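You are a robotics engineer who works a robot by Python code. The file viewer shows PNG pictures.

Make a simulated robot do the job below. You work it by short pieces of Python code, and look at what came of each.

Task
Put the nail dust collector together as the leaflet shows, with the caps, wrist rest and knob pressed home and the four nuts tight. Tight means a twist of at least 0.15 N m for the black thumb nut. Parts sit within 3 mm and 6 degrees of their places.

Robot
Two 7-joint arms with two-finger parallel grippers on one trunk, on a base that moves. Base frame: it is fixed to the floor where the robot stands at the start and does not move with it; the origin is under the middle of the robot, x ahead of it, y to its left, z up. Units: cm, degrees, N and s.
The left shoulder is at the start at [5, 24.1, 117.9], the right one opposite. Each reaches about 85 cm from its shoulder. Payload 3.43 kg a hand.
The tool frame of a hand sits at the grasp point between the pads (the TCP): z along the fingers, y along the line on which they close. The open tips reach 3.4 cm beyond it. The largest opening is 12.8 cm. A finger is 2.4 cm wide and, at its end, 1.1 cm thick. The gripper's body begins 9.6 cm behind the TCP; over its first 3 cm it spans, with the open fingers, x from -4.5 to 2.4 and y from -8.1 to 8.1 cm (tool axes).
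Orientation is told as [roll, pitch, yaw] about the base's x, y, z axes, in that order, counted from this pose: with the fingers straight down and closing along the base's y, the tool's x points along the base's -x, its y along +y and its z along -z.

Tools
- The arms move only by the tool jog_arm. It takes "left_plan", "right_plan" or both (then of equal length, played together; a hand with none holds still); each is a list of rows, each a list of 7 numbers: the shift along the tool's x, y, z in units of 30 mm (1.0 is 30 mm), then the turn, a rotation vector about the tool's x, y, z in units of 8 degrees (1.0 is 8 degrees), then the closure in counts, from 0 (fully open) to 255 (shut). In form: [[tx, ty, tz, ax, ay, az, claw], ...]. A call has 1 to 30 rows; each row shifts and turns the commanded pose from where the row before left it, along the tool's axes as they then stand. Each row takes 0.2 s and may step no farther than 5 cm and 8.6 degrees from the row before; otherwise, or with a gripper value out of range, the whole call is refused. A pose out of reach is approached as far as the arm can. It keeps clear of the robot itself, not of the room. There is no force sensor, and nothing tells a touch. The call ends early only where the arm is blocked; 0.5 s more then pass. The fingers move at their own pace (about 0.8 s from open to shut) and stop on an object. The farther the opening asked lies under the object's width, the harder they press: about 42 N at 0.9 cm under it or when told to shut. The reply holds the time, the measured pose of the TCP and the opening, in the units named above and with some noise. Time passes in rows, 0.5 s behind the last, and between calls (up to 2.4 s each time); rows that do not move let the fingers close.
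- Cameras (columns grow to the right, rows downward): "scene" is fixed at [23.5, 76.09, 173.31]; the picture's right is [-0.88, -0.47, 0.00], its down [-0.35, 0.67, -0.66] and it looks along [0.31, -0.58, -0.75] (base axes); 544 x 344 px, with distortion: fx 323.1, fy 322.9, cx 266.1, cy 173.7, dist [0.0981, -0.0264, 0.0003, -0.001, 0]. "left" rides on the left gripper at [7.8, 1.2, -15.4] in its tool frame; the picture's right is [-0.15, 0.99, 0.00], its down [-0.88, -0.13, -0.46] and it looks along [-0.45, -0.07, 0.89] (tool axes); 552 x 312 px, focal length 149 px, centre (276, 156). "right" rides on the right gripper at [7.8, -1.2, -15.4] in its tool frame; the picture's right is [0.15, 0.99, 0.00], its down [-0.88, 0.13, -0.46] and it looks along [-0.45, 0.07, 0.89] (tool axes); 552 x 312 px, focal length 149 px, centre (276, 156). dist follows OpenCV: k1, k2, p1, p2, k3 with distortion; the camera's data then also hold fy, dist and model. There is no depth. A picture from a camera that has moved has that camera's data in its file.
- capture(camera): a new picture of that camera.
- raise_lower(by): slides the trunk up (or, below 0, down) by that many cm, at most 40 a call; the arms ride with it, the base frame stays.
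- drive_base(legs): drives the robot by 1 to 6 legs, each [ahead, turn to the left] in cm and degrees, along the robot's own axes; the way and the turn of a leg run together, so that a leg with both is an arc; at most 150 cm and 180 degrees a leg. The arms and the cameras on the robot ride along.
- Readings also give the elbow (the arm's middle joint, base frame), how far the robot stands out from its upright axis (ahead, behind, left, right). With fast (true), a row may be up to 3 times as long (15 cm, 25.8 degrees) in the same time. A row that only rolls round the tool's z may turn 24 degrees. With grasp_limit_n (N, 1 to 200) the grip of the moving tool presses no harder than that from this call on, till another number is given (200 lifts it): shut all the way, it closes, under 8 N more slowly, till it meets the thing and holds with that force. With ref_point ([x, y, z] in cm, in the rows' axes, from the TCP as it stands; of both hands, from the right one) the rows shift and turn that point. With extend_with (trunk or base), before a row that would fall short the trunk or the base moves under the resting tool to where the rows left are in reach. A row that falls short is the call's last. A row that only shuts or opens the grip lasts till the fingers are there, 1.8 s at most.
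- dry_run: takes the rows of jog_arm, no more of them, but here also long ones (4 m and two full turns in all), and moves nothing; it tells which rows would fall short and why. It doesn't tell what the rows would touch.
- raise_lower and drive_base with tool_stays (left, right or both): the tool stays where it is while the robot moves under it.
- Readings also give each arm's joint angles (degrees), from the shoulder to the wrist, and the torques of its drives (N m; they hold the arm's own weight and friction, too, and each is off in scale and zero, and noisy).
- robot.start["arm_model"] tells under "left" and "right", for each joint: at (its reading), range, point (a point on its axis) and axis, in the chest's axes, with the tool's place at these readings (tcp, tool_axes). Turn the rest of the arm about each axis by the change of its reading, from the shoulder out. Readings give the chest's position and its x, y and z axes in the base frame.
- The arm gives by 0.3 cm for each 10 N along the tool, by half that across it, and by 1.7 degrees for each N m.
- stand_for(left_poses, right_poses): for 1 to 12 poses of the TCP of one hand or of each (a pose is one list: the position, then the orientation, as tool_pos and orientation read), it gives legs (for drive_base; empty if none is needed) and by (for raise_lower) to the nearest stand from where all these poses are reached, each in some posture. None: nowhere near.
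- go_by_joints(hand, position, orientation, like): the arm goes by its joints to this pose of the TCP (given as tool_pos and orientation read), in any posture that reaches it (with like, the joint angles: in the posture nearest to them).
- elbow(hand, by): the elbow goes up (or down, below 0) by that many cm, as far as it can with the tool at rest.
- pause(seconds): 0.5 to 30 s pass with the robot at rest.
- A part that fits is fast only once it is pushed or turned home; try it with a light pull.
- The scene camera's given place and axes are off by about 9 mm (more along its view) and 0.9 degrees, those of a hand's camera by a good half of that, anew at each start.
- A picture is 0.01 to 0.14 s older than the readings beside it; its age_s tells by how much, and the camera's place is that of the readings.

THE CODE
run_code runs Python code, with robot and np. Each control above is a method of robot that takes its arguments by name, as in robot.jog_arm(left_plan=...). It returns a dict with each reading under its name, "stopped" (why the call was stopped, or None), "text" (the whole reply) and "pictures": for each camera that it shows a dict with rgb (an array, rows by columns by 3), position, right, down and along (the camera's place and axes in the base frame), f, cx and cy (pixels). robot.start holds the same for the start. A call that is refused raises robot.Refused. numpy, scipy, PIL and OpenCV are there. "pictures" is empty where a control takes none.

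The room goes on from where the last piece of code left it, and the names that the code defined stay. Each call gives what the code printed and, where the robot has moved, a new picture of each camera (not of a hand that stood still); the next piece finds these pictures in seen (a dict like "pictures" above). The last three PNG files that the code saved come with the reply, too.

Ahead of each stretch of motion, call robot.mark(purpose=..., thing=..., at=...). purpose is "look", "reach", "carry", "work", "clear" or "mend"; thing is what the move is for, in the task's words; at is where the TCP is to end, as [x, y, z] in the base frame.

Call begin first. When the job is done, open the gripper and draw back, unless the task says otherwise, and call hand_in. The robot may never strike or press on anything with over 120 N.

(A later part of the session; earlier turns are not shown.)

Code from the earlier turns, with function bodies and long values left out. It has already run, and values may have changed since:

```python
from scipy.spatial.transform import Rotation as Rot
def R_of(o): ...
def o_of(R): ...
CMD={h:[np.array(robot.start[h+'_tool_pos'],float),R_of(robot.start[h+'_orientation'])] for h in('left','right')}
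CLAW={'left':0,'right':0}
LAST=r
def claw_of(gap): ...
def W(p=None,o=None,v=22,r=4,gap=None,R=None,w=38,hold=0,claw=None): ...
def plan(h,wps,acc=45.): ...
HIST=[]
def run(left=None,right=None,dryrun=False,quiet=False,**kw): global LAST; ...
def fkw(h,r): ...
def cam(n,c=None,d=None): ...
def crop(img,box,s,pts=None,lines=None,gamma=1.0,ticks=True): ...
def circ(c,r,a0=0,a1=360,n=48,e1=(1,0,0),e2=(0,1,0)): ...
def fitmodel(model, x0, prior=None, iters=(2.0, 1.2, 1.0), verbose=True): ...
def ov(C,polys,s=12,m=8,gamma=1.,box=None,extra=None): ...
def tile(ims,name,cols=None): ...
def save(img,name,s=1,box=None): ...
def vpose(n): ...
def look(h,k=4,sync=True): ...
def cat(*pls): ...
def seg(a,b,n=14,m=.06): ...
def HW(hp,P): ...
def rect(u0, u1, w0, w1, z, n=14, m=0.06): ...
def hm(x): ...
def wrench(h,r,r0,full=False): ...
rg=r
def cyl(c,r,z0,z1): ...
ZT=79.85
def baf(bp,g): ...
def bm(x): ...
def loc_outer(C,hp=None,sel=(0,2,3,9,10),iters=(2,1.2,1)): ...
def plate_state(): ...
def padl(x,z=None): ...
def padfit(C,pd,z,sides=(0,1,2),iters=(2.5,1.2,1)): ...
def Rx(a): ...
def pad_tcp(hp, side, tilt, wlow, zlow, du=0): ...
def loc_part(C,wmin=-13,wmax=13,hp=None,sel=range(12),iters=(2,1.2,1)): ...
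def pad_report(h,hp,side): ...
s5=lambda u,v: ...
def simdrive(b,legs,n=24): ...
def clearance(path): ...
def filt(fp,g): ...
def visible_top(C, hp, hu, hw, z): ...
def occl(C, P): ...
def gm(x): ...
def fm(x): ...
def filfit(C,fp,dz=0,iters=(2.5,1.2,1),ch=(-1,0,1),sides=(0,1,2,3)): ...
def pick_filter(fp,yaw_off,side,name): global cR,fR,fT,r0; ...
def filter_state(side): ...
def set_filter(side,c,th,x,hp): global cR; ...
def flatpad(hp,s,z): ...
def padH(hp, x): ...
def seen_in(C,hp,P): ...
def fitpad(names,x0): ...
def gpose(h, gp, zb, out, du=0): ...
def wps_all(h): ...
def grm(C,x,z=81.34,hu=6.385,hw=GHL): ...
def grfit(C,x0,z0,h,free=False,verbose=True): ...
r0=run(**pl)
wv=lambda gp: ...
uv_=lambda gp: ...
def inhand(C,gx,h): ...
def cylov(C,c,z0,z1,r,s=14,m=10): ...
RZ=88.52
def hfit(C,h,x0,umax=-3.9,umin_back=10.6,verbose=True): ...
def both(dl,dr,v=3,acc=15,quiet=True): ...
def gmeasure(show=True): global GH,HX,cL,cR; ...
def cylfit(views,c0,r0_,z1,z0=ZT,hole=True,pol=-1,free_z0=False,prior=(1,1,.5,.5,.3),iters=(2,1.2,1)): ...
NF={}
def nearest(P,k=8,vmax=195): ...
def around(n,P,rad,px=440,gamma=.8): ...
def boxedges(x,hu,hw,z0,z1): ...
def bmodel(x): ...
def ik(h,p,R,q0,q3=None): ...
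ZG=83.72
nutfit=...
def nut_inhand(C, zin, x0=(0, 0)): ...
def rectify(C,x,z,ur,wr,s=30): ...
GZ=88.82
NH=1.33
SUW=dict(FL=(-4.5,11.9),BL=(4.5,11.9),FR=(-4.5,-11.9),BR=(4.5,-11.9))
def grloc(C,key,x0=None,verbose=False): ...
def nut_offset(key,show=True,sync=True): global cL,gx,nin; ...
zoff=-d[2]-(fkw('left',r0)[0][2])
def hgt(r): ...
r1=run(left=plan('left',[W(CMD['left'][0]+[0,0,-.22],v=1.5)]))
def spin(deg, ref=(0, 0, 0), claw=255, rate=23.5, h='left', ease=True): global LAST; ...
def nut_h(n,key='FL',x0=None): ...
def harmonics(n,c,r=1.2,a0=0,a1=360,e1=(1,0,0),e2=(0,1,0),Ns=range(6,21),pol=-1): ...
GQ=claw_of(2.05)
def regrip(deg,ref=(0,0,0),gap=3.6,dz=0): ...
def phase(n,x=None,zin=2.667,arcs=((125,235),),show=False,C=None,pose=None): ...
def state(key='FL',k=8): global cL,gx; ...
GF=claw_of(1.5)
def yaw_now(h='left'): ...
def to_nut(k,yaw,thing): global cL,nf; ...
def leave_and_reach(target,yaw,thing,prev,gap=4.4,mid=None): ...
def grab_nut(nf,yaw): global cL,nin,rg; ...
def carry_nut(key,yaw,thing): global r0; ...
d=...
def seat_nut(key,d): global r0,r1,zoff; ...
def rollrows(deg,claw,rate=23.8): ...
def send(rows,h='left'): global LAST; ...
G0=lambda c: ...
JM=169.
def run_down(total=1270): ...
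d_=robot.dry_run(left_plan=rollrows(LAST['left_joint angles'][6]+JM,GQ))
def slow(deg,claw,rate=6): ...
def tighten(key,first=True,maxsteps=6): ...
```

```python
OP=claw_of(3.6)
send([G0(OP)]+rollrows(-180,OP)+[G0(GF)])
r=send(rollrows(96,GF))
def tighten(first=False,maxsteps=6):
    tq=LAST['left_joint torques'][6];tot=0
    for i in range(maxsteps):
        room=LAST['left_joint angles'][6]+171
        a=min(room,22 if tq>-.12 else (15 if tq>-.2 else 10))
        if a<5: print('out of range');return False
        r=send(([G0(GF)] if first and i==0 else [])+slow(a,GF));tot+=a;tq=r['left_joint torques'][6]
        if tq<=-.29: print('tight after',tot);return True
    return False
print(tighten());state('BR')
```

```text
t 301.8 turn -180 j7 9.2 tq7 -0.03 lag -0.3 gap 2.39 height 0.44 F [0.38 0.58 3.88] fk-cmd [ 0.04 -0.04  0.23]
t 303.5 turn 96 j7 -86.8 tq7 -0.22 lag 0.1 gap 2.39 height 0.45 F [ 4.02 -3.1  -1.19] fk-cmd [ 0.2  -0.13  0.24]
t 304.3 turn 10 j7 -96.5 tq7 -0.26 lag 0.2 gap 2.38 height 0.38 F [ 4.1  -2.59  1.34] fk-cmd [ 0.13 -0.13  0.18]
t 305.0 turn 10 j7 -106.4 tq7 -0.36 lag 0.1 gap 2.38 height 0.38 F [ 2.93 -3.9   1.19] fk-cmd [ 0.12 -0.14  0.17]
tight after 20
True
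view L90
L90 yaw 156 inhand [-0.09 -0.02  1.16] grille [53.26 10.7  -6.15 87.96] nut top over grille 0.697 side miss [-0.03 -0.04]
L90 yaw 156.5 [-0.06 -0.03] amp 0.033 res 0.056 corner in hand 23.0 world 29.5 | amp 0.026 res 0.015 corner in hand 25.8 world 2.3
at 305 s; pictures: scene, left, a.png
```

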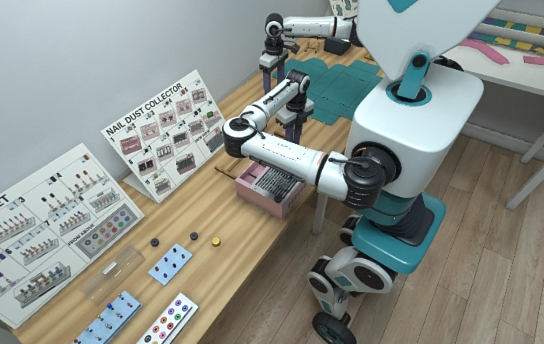

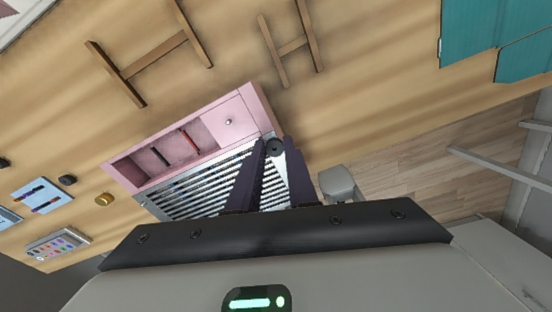

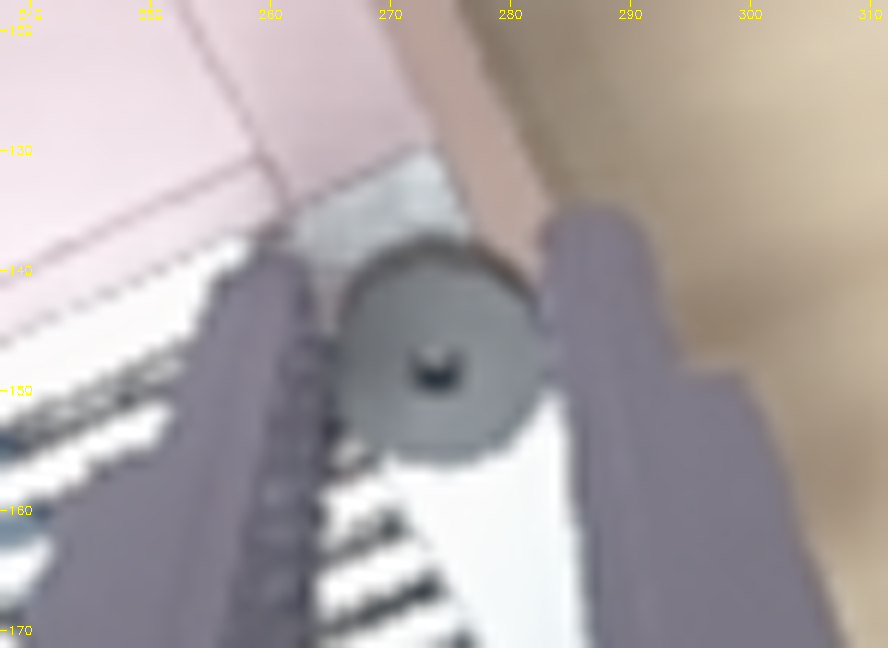

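```python
CMD['left']=list(vpose('L90'))
r=leave_and_reach([NF[3][0],NF[3][1],ZG],54,'third black nut','second black nut')
cL=look('left');nf=nutfit(cL,NF[3],81.18)
save(ov(cL,cyl(nf,1.2,80.25,nf[2])+[circ(nf,.29)],s=12,m=25,gamma=.6),'a.png')
```

```text
20 rows; every row is in reach
unwind 257.5401814949564
left t 310.3 cmd [70.58 42.46 85.62] [ 0.  0. 54.] | meas-cmd [ 0.16 -0.09  0.38] [0.3, -0.1, 53.6] | fk-cmd [ 0.06 -0.08  0.26] [ 0.3 -0.1 53.6] gap 4.37
   q [83.9, 70.0, -97.4, 89.6, 87.8, -77.2, 82.8] tq [10.54, -0.17, 6.52, -0.07, -0.05, -0.1, 0.03] elbow [44.2, 54.73, 116.31] chest [18.72, 5.6, 117.94]
view L91
fit [70.532, 42.447, 81.182] med res 0.11 n 49
at 310 s; pictures: scene, left, a.png
```

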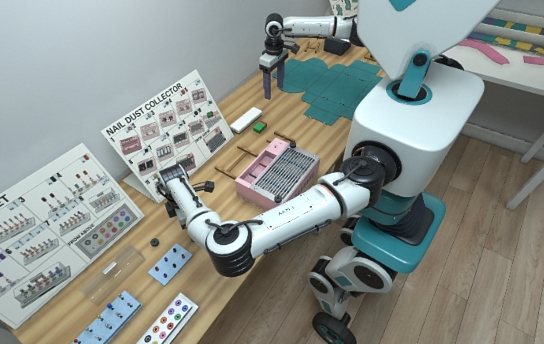

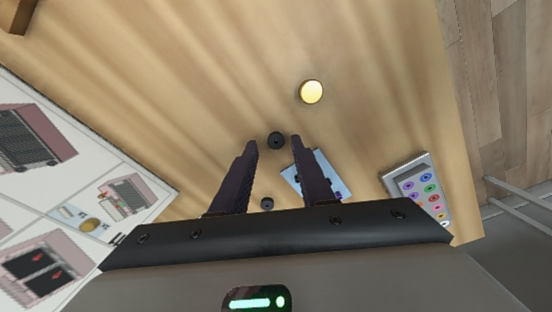

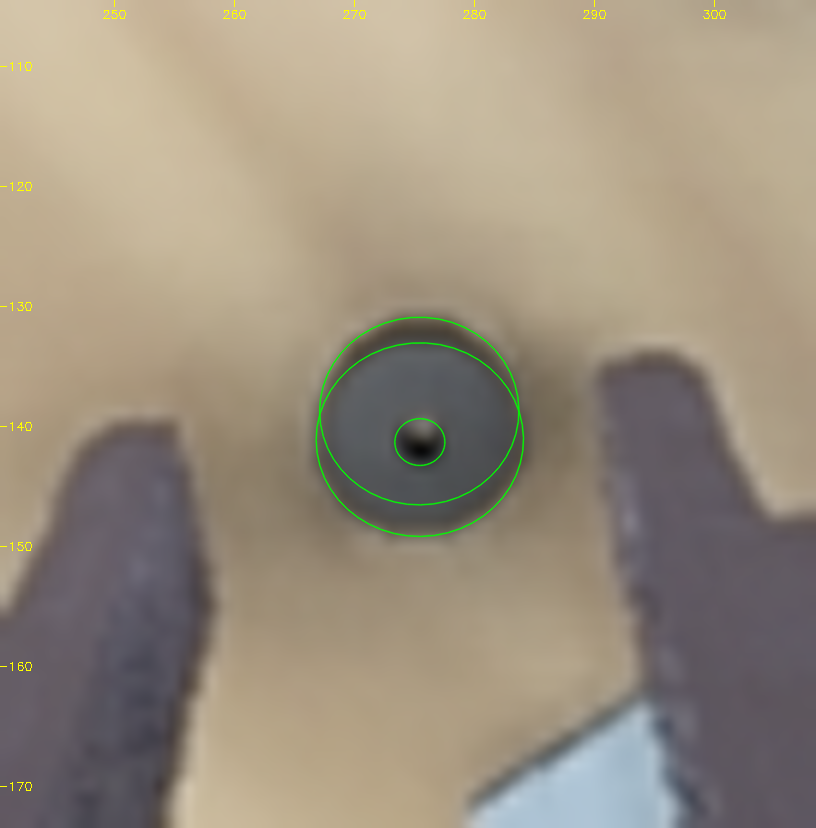

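```python
hp=np.array([53.66,10.35,-6.25]);STUD={k:HW(hp,[u,w,89.5]) for k,(u,w) in SUW.items()}
if grab_nut(nf,54) and carry_nut('FR',54,'third black nut'): d=nut_offset('FR')
```

```text
left t 312.0 cmd [70.53 42.45 83.72] [ 0.  0. 54.] | meas-cmd [0.04 0.06 0.09] [0.1, -0.1, 54.0] | fk-cmd [-0.06  0.07  0.09] [ 0.1 -0.  54. ] gap 2.35
   q [81.3, 69.7, -97.8, 88.8, 87.2, -74.1, 82.9] tq [10.85, 0.77, 6.15, -0.05, 0.06, -0.02, 0.0] elbow [44.39, 54.53, 115.8] chest [18.73, 5.59, 117.94]
view L92
fit [-0.026, -0.02, 2.637] med res 0.11 n 47
predicted [ 0.06 -0.04  2.64] in hand [-0.03 -0.02  2.64]
19 rows; every row is in reach
left t 316.2 cmd [47.86 -1.   94.02] [ 0.  0. 54.] | meas-cmd [ 0.01 -0.04 -0.1 ] [0.1, -0.1, 54.0] | fk-cmd [-0.03  0.17 -0.11] [ 0.1 -0.1 54. ] gap 2.35
   q [93.5, 10.0, -93.4, 115.7, 92.0, -86.1, 168.7] tq [10.94, 0.87, 6.16, 0.08, -0.05, 0.07, 0.0] elbow [58.56, 27.13, 119.46] chest [18.77, 5.67, 117.77]
view L93
fit [53.735, 10.174, -6.03, 88.815] med res 0.10 n 38
fit [-0.004, -0.012, 2.638] med res 0.16 n 37
stud [48.01 -1.19 88.82] nut bottom [47.81 -0.95 89.91] offset [ 0.2  -0.23 -1.1 ] tilt [ 0.09 -0.08]
at 316 s; pictures: scene, left, b.png, a.png
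```

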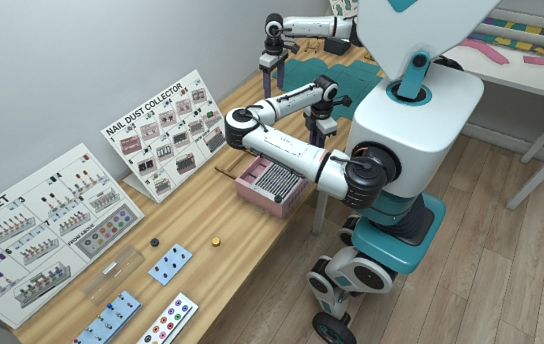

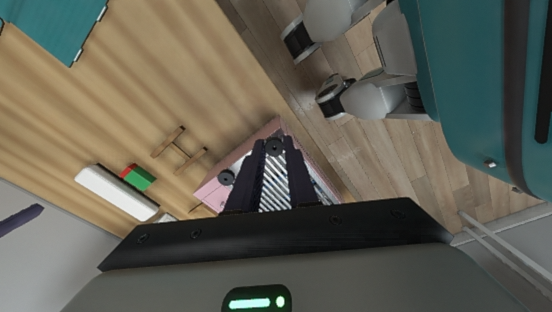

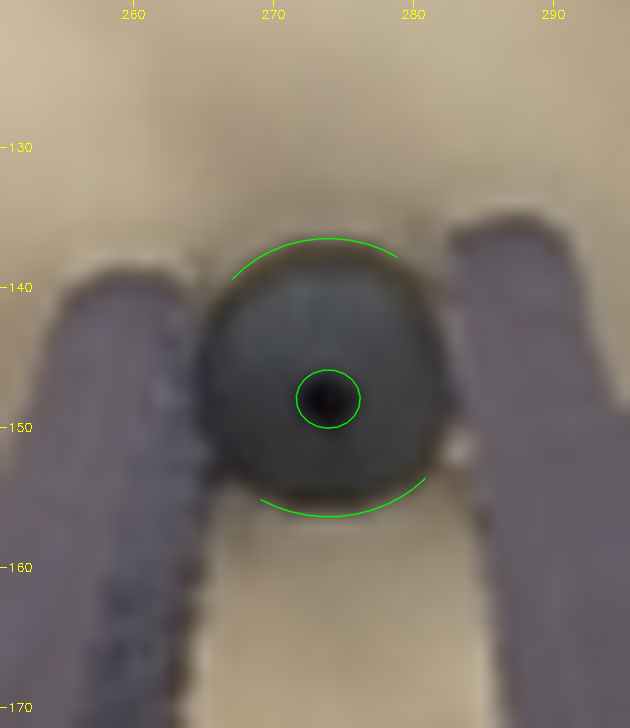

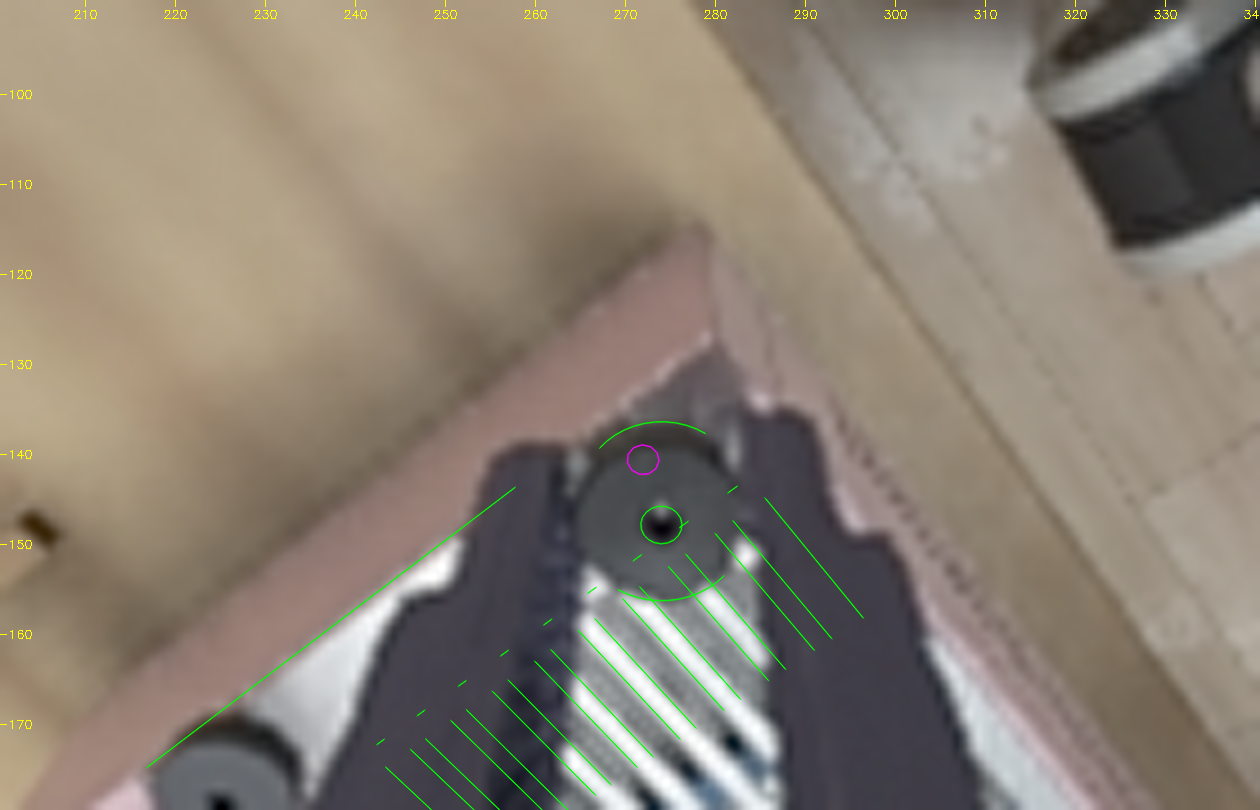

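```python
def loc2(C,x0,feats,show=True,pz=.08):
    def model(x):
        dz=x[3];return [(C,HW(x,np.array(P)+[0,0,dz]),dict(dict(mask=True,minmag=4),**o)) for P,o in feats]
    x=fitmodel(model,list(x0[:3])+[0],prior=[1,1,.4,pz],iters=(1.5,1,1));return x,[m[1] for m in model(x)]
edges_=[-5.62]+[v for k in range(11) for v in(-4.8+.96*k-.18,-4.8+.96*k+.18)]+[5.62]
def slotfeats(ks,wa,wb):
    F=[]
    for k in ks:
        E=rect(edges_[2*k],edges_[2*k+1],wa,wb,GZ,n=10,m=.05);F+=[(E[1],dict(pol=-1,minmag=8)),(E[3],dict(pol=-1,minmag=8))]
    return F
fFR=slotfeats(range(0,7),-9.5,-3)+[(seg([-1.6,-12.79,GZ],[3.0,-12.79,GZ],16),dict(pol=1)),(circ([4.5,-11.9,GZ+1.32],.27,n=16),dict(pol=-1)),(circ([4.5,-11.9,GZ+1.32],1.22,-10,150,20),dict(pol=-1)),
     (seg([-6.57,-12.82,ZT],[11,-12.82,ZT],24),{}),(seg([6.6,-12.82,RZ],[12.6,-12.82,RZ],12),dict(pol=1)),(seg([12.6,-12.82,RZ],[12.6,-7,RZ],12),dict(pol=1)),(seg([-6.39,4,GZ],[-6.39,-6,GZ],14),dict(pol=1))]
x2,L=loc2(cL,hp,fFR)
p,R=vpose(cL['name']);nb=p+R@(nin+[0,0,NH]);sp=HW(x2,[-4.5,-11.9,GZ+x2[3]]);print(sp,nb,sp-nb)
save(ov(cL,L+[HW(x2,P) for P in rect(-6.39,6.39,-12.79,12.79,GZ+x2[3],m=0)],s=10,box=(185,105,345,215),extra=[circ(sp,.25,n=12)],gamma=.8),'a.png')
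save(crop(cL['rgb'],(255,110,305,160),18,gamma=.7),'b.png')
```

```text
fit [53.757, 10.345, -6.12, 0.005] med res 0.11 n 95
[48.01 -1.01 88.82] [47.83 -0.94 89.91] [ 0.18 -0.07 -1.09]
at 316 s; pictures: a.png, b.png
```

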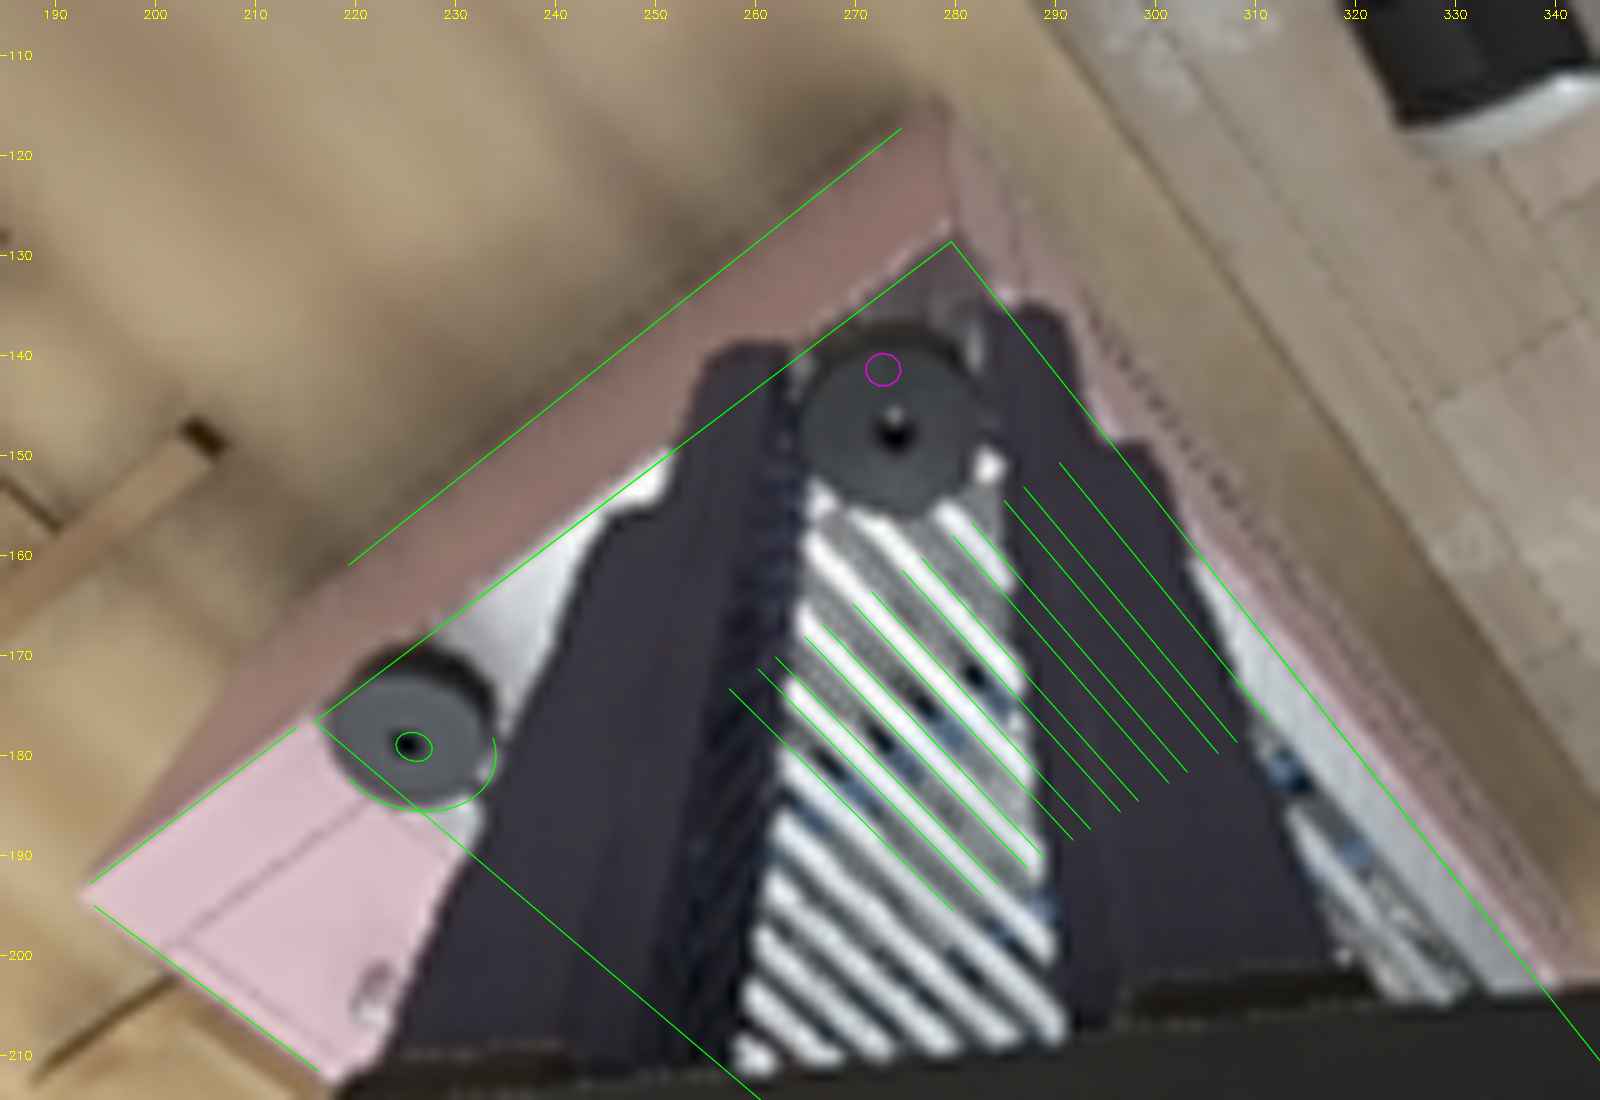

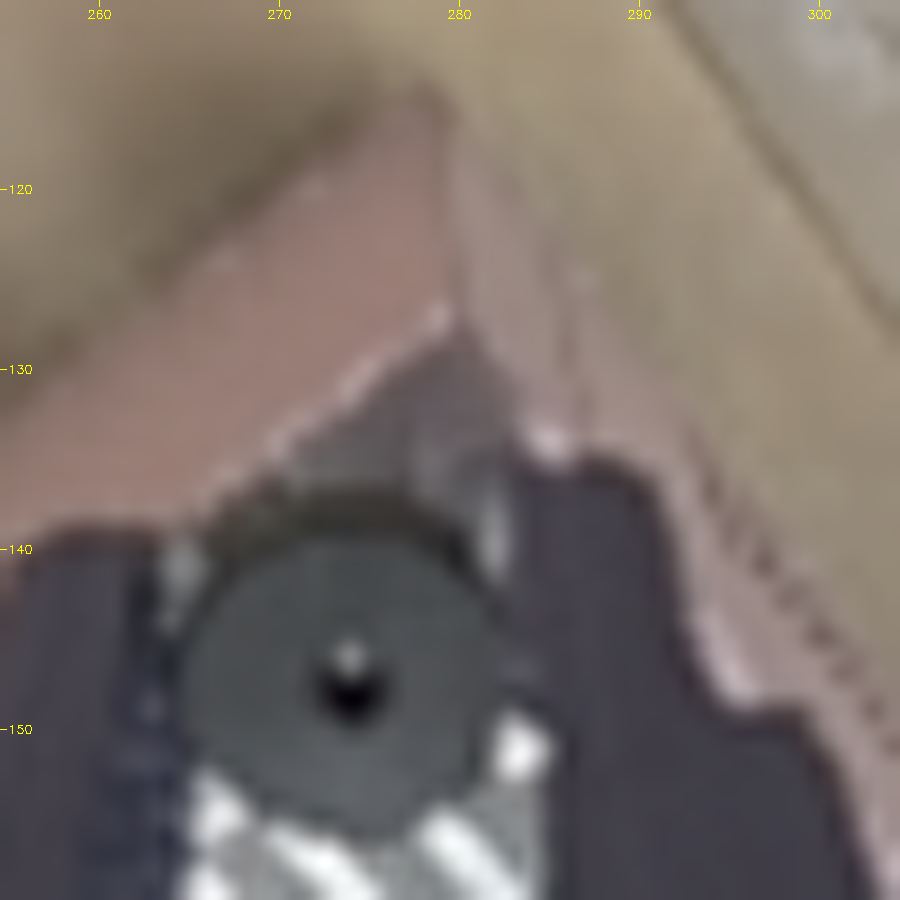

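```python
_grloc=grloc
def grloc(C,key,x0=None,verbose=False):
    if key=='FR' and abs(o_of(vpose(C['name'])[1])[2]-54)<15 if 'name' in C else False:
        x,L=loc2(C,hp,fFR);return np.r_[x[:3],GZ+x[3]],L
    return _grloc(C,key,x0,verbose)
d=sp-nb
print(seat_nut('FR',d))
```

```text
view L94
fit [53.731, 10.433, -6.046, 0.0] med res 0.19 n 90
fit [-0.004, -0.022, 2.637] med res 0.12 n 40
stud [48.   -0.93 88.82] nut bottom [48.03 -0.97 89.76] offset [-0.02  0.04 -0.94] tilt [ 0.09 -0.03]
left t 317.9 cmd [47.99 -0.92 92.91] [ 0.1 -0.  54. ] | meas-cmd [ 0.01 -0.17  0.26] [0.1, 0.1, 53.9] | fk-cmd [-0.01 -0.04  0.23] [ 0.1  0.1 54. ] gap 2.35
   q [92.6, 10.0, -94.2, 115.2, 90.9, -85.4, 168.2] tq [10.7, 0.06, 4.74, -0.66, -0.24, -0.55, -0.05] elbow [58.86, 27.01, 118.86] chest [18.72, 5.68, 117.78]
F [-1.38 -1.46  4.34] height 0.29690157429195096
view L95
fit [53.729, 10.359, -5.945, 0.043] med res 0.10 n 83
fit [0.001, -0.004, 2.637] med res 0.11 n 44
stud [48.02 -1.01 88.86] nut bottom [47.99 -1.07 89.16] offset [ 0.03  0.06 -0.3 ] tilt [0.1  0.14]
True
at 318 s; pictures: scene, left, a.png
```

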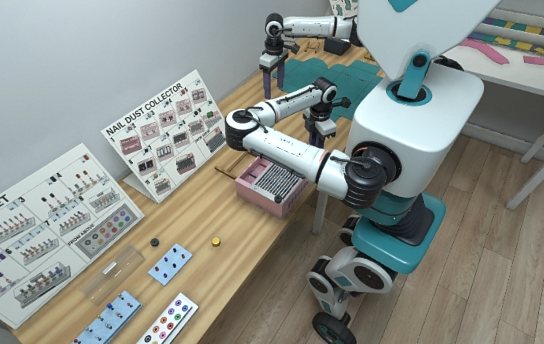

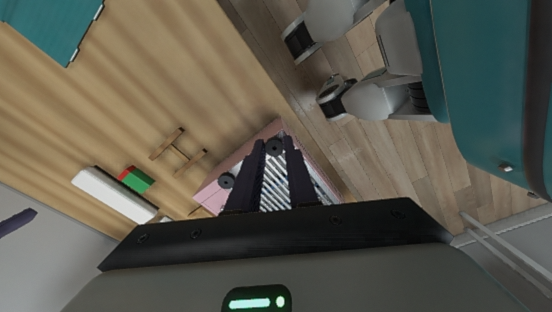

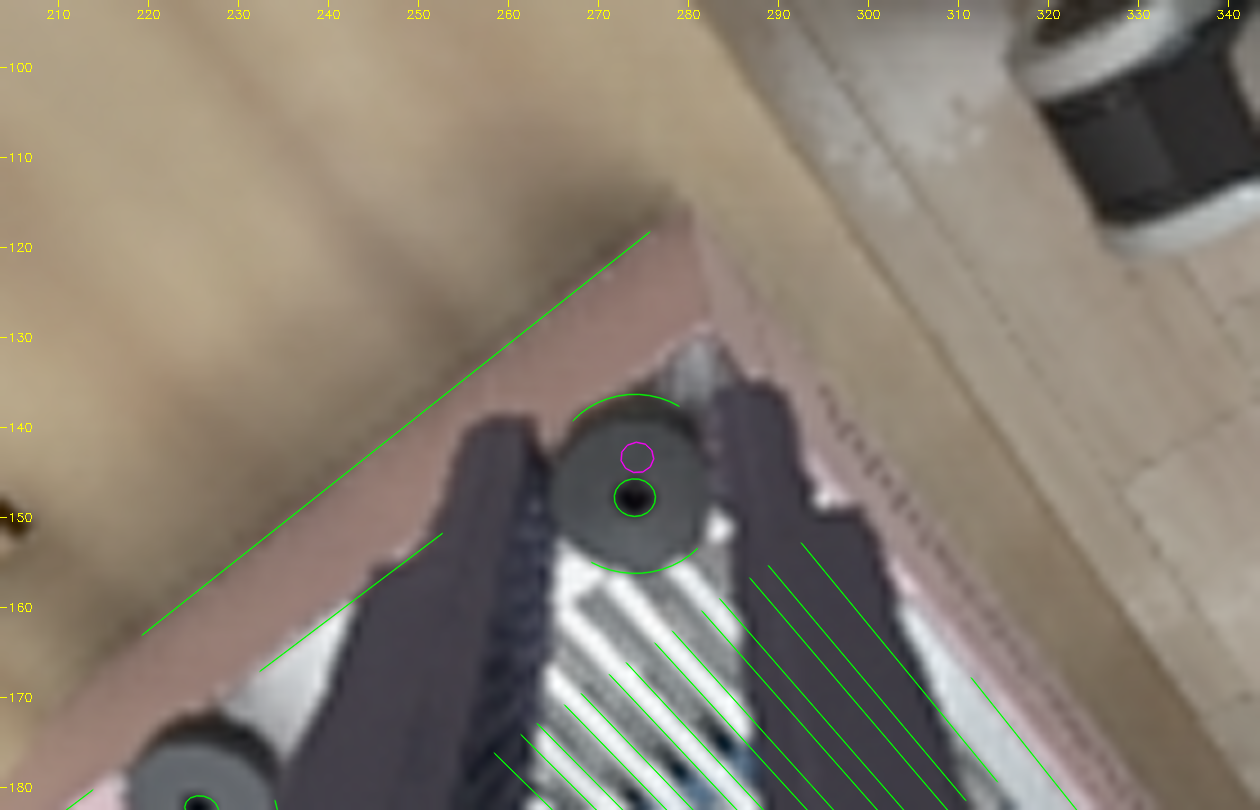

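```python
def screw(key,thing):
    d_=robot.dry_run(left_plan=rollrows(LAST['left_joint angles'][6]+JM,GQ));print(d_['text'])
    if 'every row' not in d_['text']: return False
    robot.mark(purpose='work',thing=thing,at=CMD['left'][0].tolist())
    done=0
    for i in range(4):
        a=LAST['left_joint angles'][6]+JM;send(rollrows(a,GQ));done+=a
        if i<3: send([G0(OP)]+rollrows(-(JM-LAST['left_joint angles'][6]),OP)+[G0(GQ)])
    send([G0(OP)]+rollrows(-180,OP)+[G0(GF)])
    r=send(rollrows(1440-done,GF));print('total 1440')
    return r['left_joint torques'][6]<=-.32 or tighten()
print(screw('FR','third black nut'));state('FR')
```

```text
every row is in reach
t 321.6 turn 337 j7 -169.0 tq7 -0.08 lag -0.1 gap 2.33 height 0.03 F [-2.4  -3.64  2.59] fk-cmd [ 0.   -0.15 -0.04]
t 326.3 turn -338 j7 169.1 tq7 -0.03 lag 0.1 gap 2.41 height 0.13 F [-1.09  0.42 -0.67] fk-cmd [ 0.04 -0.06  0.07]
t 330.4 turn 338 j7 -169.1 tq7 0.07 lag 0.0 gap 2.39 height -0.01 F [ 0.17 -1.21 -7.43] fk-cmd [ 0.14 -0.16 -0.08]
t 336.0 turn -338 j7 168.8 tq7 -0.02 lag -0.0 gap 2.36 height 0.16 F [ 1.31 -1.49  4.17] fk-cmd [ 0.1  -0.05  0.09]
t 339.6 turn 338 j7 -169.0 tq7 -0.08 lag -0.4 gap 2.36 height -0.00 F [-2.41  0.38  1.69] fk-cmd [-0.04 -0.03 -0.07]
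t 344.1 turn -338 j7 168.8 tq7 -0.03 lag -0.2 gap 2.4 height 0.00 F [-2.19  1.63 -0.14] fk-cmd [ 0.07  0.12 -0.07]
t 348.0 turn 338 j7 -168.7 tq7 0.03 lag -0.2 gap 2.38 height -0.08 F [ 0.46 -2.78 -2.33] fk-cmd [ 0.09  0.15 -0.15]
t 351.3 turn -180 j7 11.4 tq7 -0.02 lag -0.1 gap 2.35 height -0.02 F [-0.13 -0.24  0.23] fk-cmd [-0.02 -0.11 -0.09]
t 352.7 turn 89 j7 -77.8 tq7 -0.11 lag -0.1 gap 2.35 height -0.09 F [ 2.57 -2.11 -0.94] fk-cmd [ 0.18 -0.15 -0.16]
total 1440
t 353.8 turn 22 j7 -99.7 tq7 -0.25 lag 0.1 gap 2.35 height -0.07 F [-2.41 -1.36 -2.35] fk-cmd [ 0.01 -0.05 -0.13]
t 354.6 turn 10 j7 -110.0 tq7 -0.02 lag -0.3 gap 2.28 height -0.08 F [-1.89 -4.39 -2.73] fk-cmd [-0.02 -0.11 -0.15]
t 355.7 turn 22 j7 -130.8 tq7 -0.48 lag 0.8 gap 2.23 height -0.06 F [-3.6  -4.72 -1.32] fk-cmd [-0.03 -0.19 -0.12]
tight after 54
True
view L96
L96 yaw 115 inhand [ 0.05 -0.04  1.43] grille [53.75 10.49 -6.7  88.75] nut top over grille 0.402 side miss [0.04 0.01]
L96 yaw 114.8 [-0.24 -0.02] amp 0.023 res 0.090 corner in hand 27.4 world 22.2 | amp 0.043 res 0.038 corner in hand 15.7 world 10.5
at 356 s; pictures: scene, left, a.png
```

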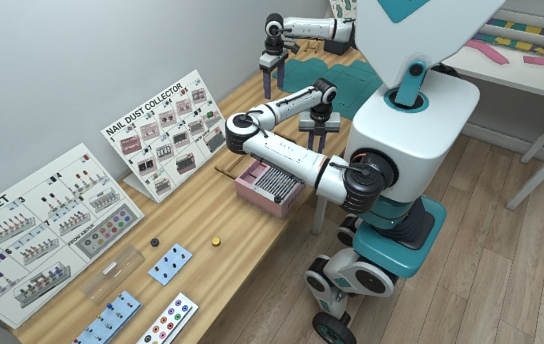

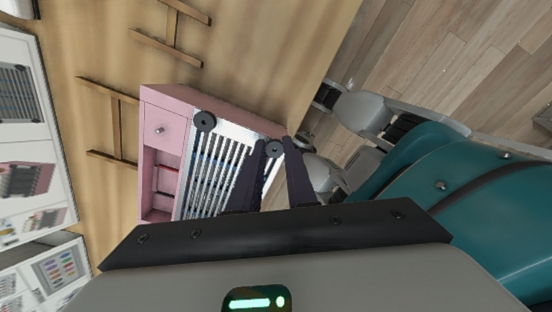

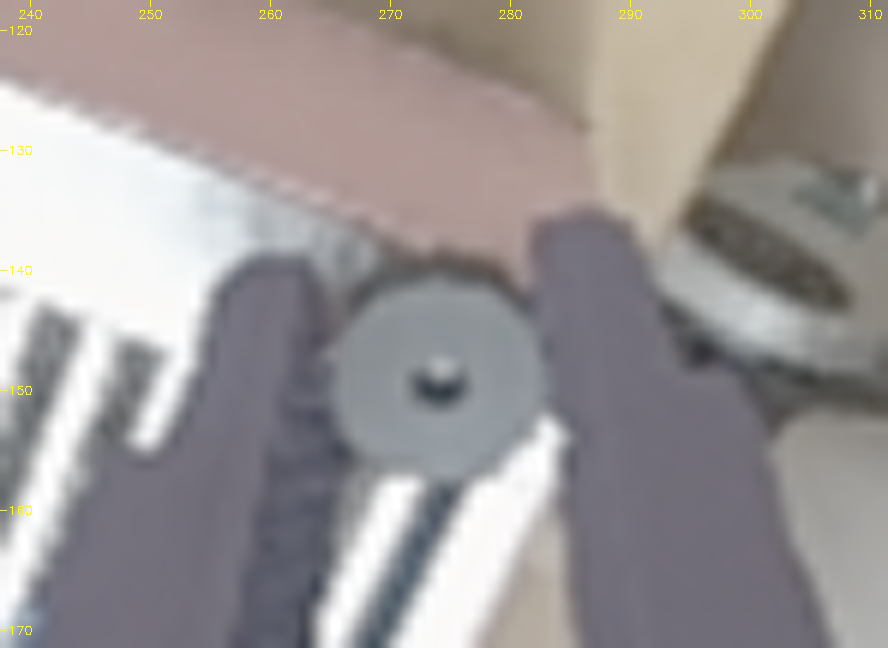

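```python
print(LAST['text'])
print(CMD['right'][0])
C=cam('L63');P=np.array([NF[4][0],NF[4][1],81])
R=R_of([0,0,93.5]);t=np.array([NF[4][0],NF[4][1],ZG])
fp=lambda x0,x1,y0,y1,z:np.array([t+R@[a,b,z] for a,b in[(x0,y0),(x1,y0),(x1,y1),(x0,y1),(x0,y0)]])
tile([ov(cam(n),[fp(-1.2,1.2,-3.3,3.3,3.4)],s=5,m=60,gamma=.8) for n in('L37','L70')],'a.png')
```

```text
clock: 355.7
left_tool_pos: [47.96, -1.15, 92.71]
left_orientation: [0.2, 0.4, 114.7]
left_finger_gap: 2.23
left_joint angles: [94.4, 10.3, -92.2, 115.6, 93.1, -86.4, -130.8]
left_joint torques: [12.45, 1.68, 5.66, 0.07, -0.53, -1.45, -0.48]
left_elbow: [58.61, 26.97, 117.83]
right_tool_pos: [75.32, -22.08, 97.36]
right_orientation: [0.1, -0.2, -6.2]
right_finger_gap: 8.01
right_joint angles: [96.8, 21.2, -93.1, 55.5, -84.4, 93.0, -148.8]
right_joint torques: [16.67, 0.16, 5.38, -0.48, -0.01, 0.11, 0.09]
right_elbow: [47.24, -32.82, 119.08]
left joints allow a turn about the tool's z of: [40.0, -340.0]
trunk travel left (down, up): [-32.9, 7.2]
robot x, y, heading: [18.78, 5.67, -9.1]
stands out: [65.0, 28.0, 33.2, 39.9]
chest position: [18.72, 5.57, 115.61]
chest axes: [[0.9872, -0.1594, 0.0002], [0.1594, 0.9872, 0.0005], [-0.0003, -0.0005, 1.0]]
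[ 75.41 -22.03  97.35]
at 356 s; pictures: a.png
```

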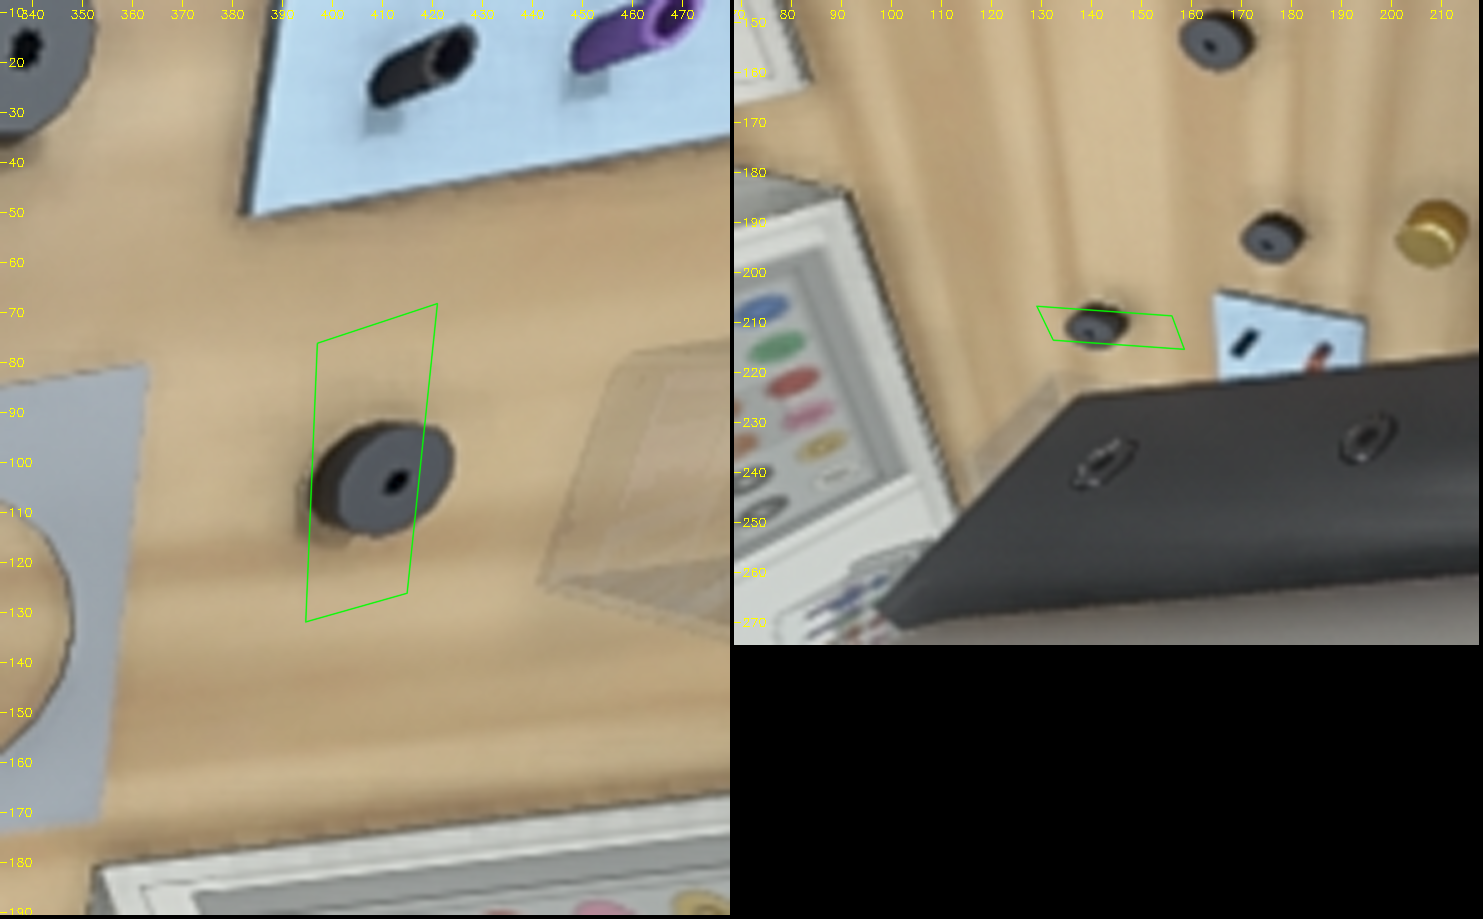

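```python
CMD['left']=list(vpose('L96'))
r=leave_and_reach([NF[4][0],NF[4][1],ZG],93.5,'fourth black nut','third black nut')
cL=look('left');nf=nutfit(cL,NF[4],81.18)
save(ov(cL,cyl(nf,1.2,80.25,nf[2])+[circ(nf,.29)],s=12,m=25,gamma=.6),'a.png')
```

```text
24 rows; every row is in reach
unwind 338.7135968123413
left t 361.7 cmd [80.14 50.   85.62] [ 0.   0.  93.5] | meas-cmd [ 0.99 -0.04  0.47] [-0.2, -0.7, 92.7] | fk-cmd [ 0.92 -0.17  0.43] [-0.2 -0.7 92.7] gap 4.47
   q [89.4, 52.6, -104.5, 46.1, 99.5, -78.9, 94.6] tq [14.28, 0.48, 4.56, -0.63, -0.05, 0.02, 0.05] elbow [51.54, 48.49, 115.01] chest [18.82, 5.53, 115.71]
view L97
fit [80.164, 50.052, 81.176] med res 0.12 n 49
at 362 s; pictures: scene, left, a.png
```

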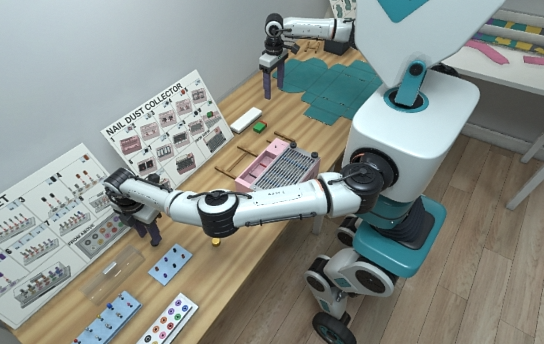

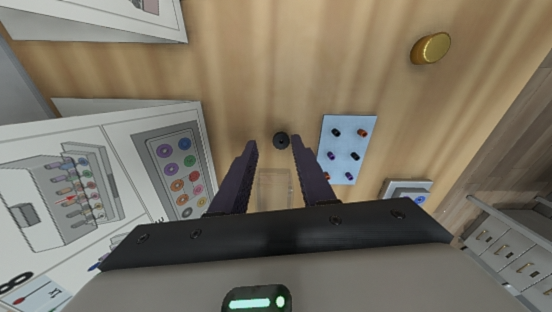

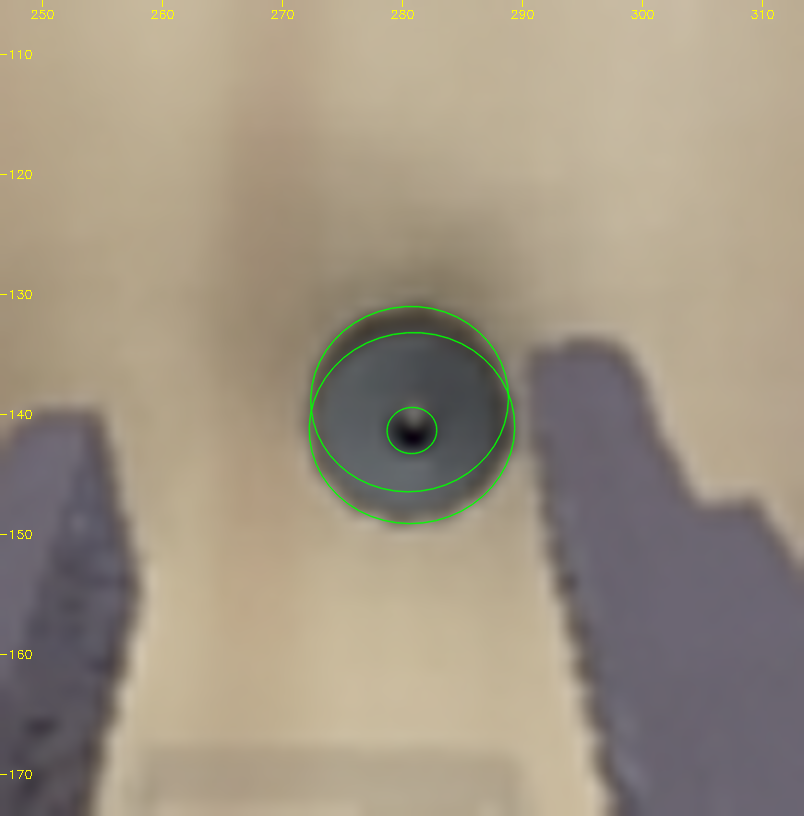

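```python
def grab_nut(nf,yaw):
    global cL,nin,rg
    t=np.array([nf[0],nf[1],ZG])
    rg=run(left=cat(plan('left',[W(t+[0,0,1.4],o=[0,0,yaw],v=4,r=.6),W(t,v=4,gap=3.6)]),([(t,R_of([0,0,yaw]))]*2,[claw_of(3.6),GQ])))
    cL=look('left');p,R=vpose(cL['name']);t=R.T@(np.array([nf[0],nf[1],nf[2]])-p)
    nin,L=nut_inhand(cL,t[2],(t[0],0));print('predicted',t,'in hand',nin)
    save(ov(cL,L,s=14,m=16,gamma=.6),'b.png');return 2.15<rg['left_finger_gap']<2.5
hp=np.array([53.72,10.38,-6.25]);STUD={k:HW(hp,[u,w,89.5]) for k,(u,w) in SUW.items()}
q,e=ik('left',STUD['BL']+[0,0,3.2],R_of([0,0,93.5]),LAST['left_joint angles'],q3=-95);print(q)
if grab_nut(nf,93.5) and carry_nut('BL',93.5,'fourth black nut'): d=nut_offset('BL')
```

```text
[ 95.35  56.96 -95.   123.06  92.18 -88.   168.6 ]
left t 363.4 cmd [80.16 50.05 83.72] [ 0.   0.  93.5] | meas-cmd [-0.   -0.13  0.05] [0.1, 0.1, 93.2] | fk-cmd [-0.   -0.22  0.08] [ 0.2  0.1 93.3] gap 2.31
   q [85.6, 53.4, -104.0, 47.0, 100.3, -75.6, 95.1] tq [13.85, 0.73, 4.23, -0.66, -0.02, -0.04, 0.0] elbow [51.45, 48.47, 114.75] chest [18.8, 5.53, 116.61]
view L98
fit [-0.189, -0.014, 2.58] med res 0.20 n 47
predicted [-0.16 -0.03  2.58] in hand [-0.19 -0.01  2.58]
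15 rows; every row is in reach
left t 367.4 cmd [59.49 21.53 93.96] [ 0.   0.  93.5] | meas-cmd [-0.04  0.12  0.27] [-0.2, 0.3, 93.8] | fk-cmd [-0.02  0.12  0.27] [-0.2  0.2 93.8] gap 2.31
   q [102.4, 56.3, -103.1, 123.3, 94.1, -83.7, 169.0] tq [9.82, -1.77, 6.06, -0.56, 0.03, 0.0, -0.05] elbow [49.51, 49.9, 120.8] chest [18.83, 5.62, 117.23]
view L99
fit [53.609, 10.424, -6.818, 88.796] med res 0.10 n 161
fit [-0.188, -0.002, 2.581] med res 0.10 n 47
stud [59.49 21.71 88.8 ] nut bottom [59.45 21.8  90.31] offset [ 0.04 -0.09 -1.51] tilt [-0.19  0.28]
at 367 s; pictures: scene, left, b.png, a.png
```

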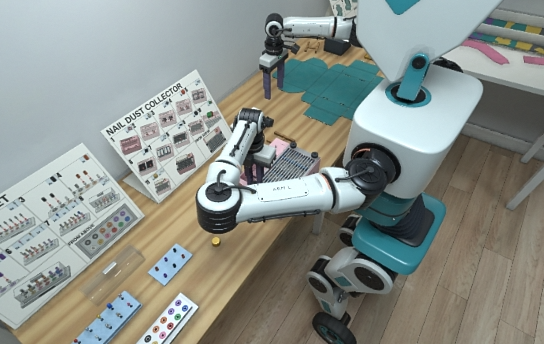

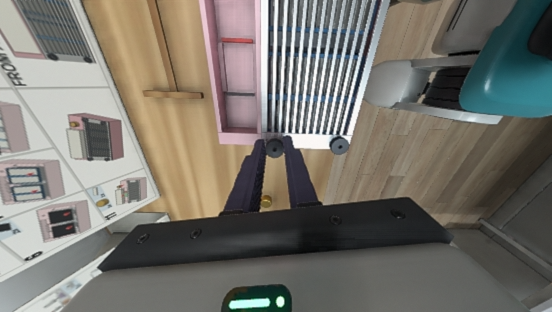

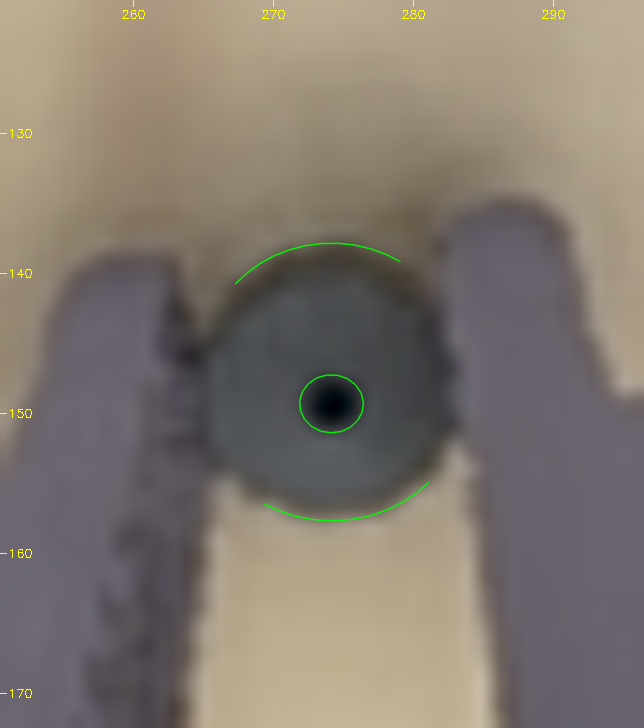

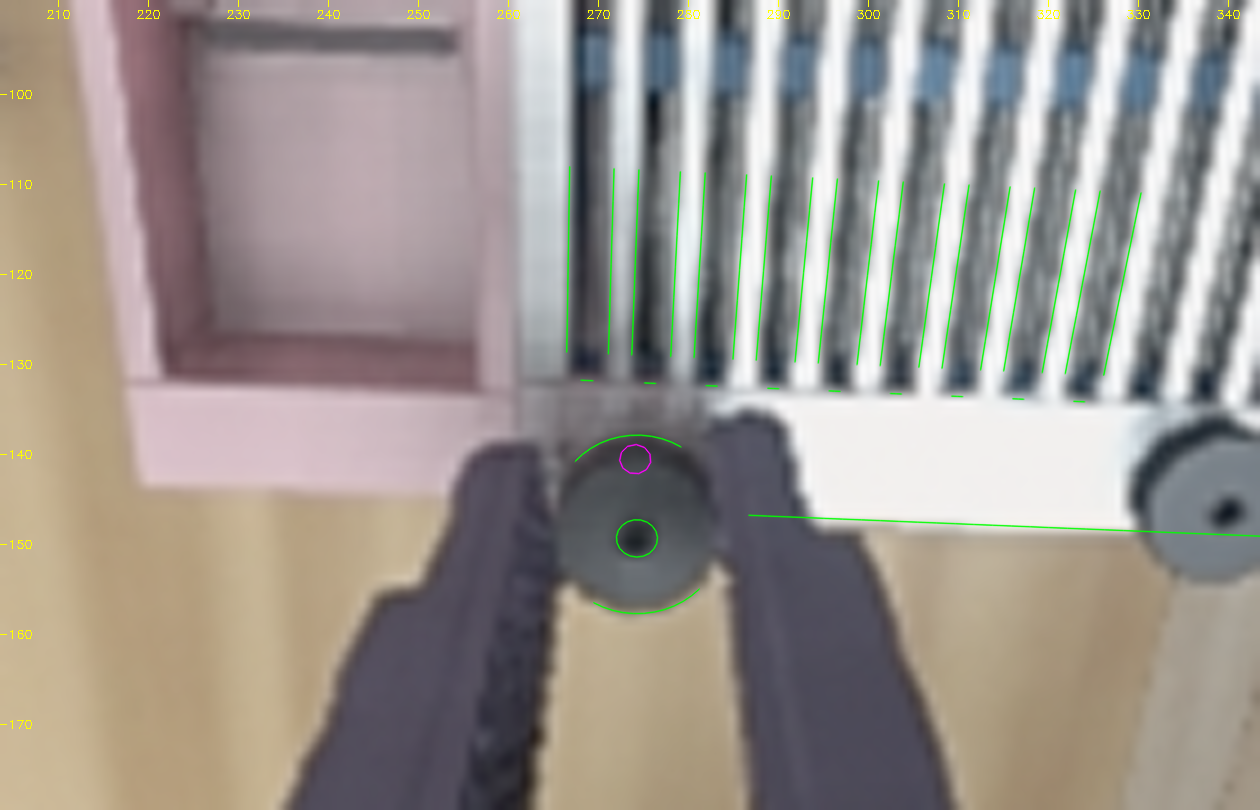

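```python
r0=run(left=plan('left',[W(CMD['left'][0]+[d[0],d[1],d[2]+.92],o=[0,0,93.8],v=2)]),quiet=True);d=nut_offset('BL')
print(seat_nut('BL',d))
```

```text
view L100
fit [53.434, 10.456, -7.017, 88.772] med res 0.19 n 156
fit [-0.191, -0.009, 2.581] med res 0.19 n 47
stud [59.35 21.72 88.77] nut bottom [59.48 21.76 89.59] offset [-0.13 -0.05 -0.82] tilt [ 0.06 -0.24]
view L101
fit [53.551, 10.38, -6.927, 88.792] med res 0.18 n 154
fit [-0.183, -0.01, 2.58] med res 0.11 n 47
stud [59.45 21.65 88.79] nut bottom [59.54 21.6  89.54] offset [-0.09  0.05 -0.75] tilt [ 0.   -0.15]
left t 369.4 cmd [59.46 21.46 92.82] [ 0.  -0.2 93.8] | meas-cmd [-0.18  0.    0.31] [-0.1, -0.2, 93.8] | fk-cmd [-0.07  0.15  0.2 ] [-0.  -0.3 93.9] gap 2.31
   q [100.8, 55.7, -103.8, 123.1, 92.4, -82.9, 169.6] tq [8.78, -1.8, 4.47, 0.73, 0.37, 0.17, 0.03] elbow [49.96, 49.92, 120.29] chest [18.8, 5.62, 117.25]
F [1.41 0.88 3.91] height 0.38811008289688687
view L102
fit [53.51, 10.448, -6.725, 88.837] med res 0.11 n 153
fit [-0.186, -0.012, 2.581] med res 0.08 n 42
stud [59.37 21.74 88.84] nut bottom [59.37 21.74 89.18] offset [ 0.   -0.   -0.34] tilt [-0.07 -0.21]
True
at 369 s; pictures: scene, left, a.png
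```

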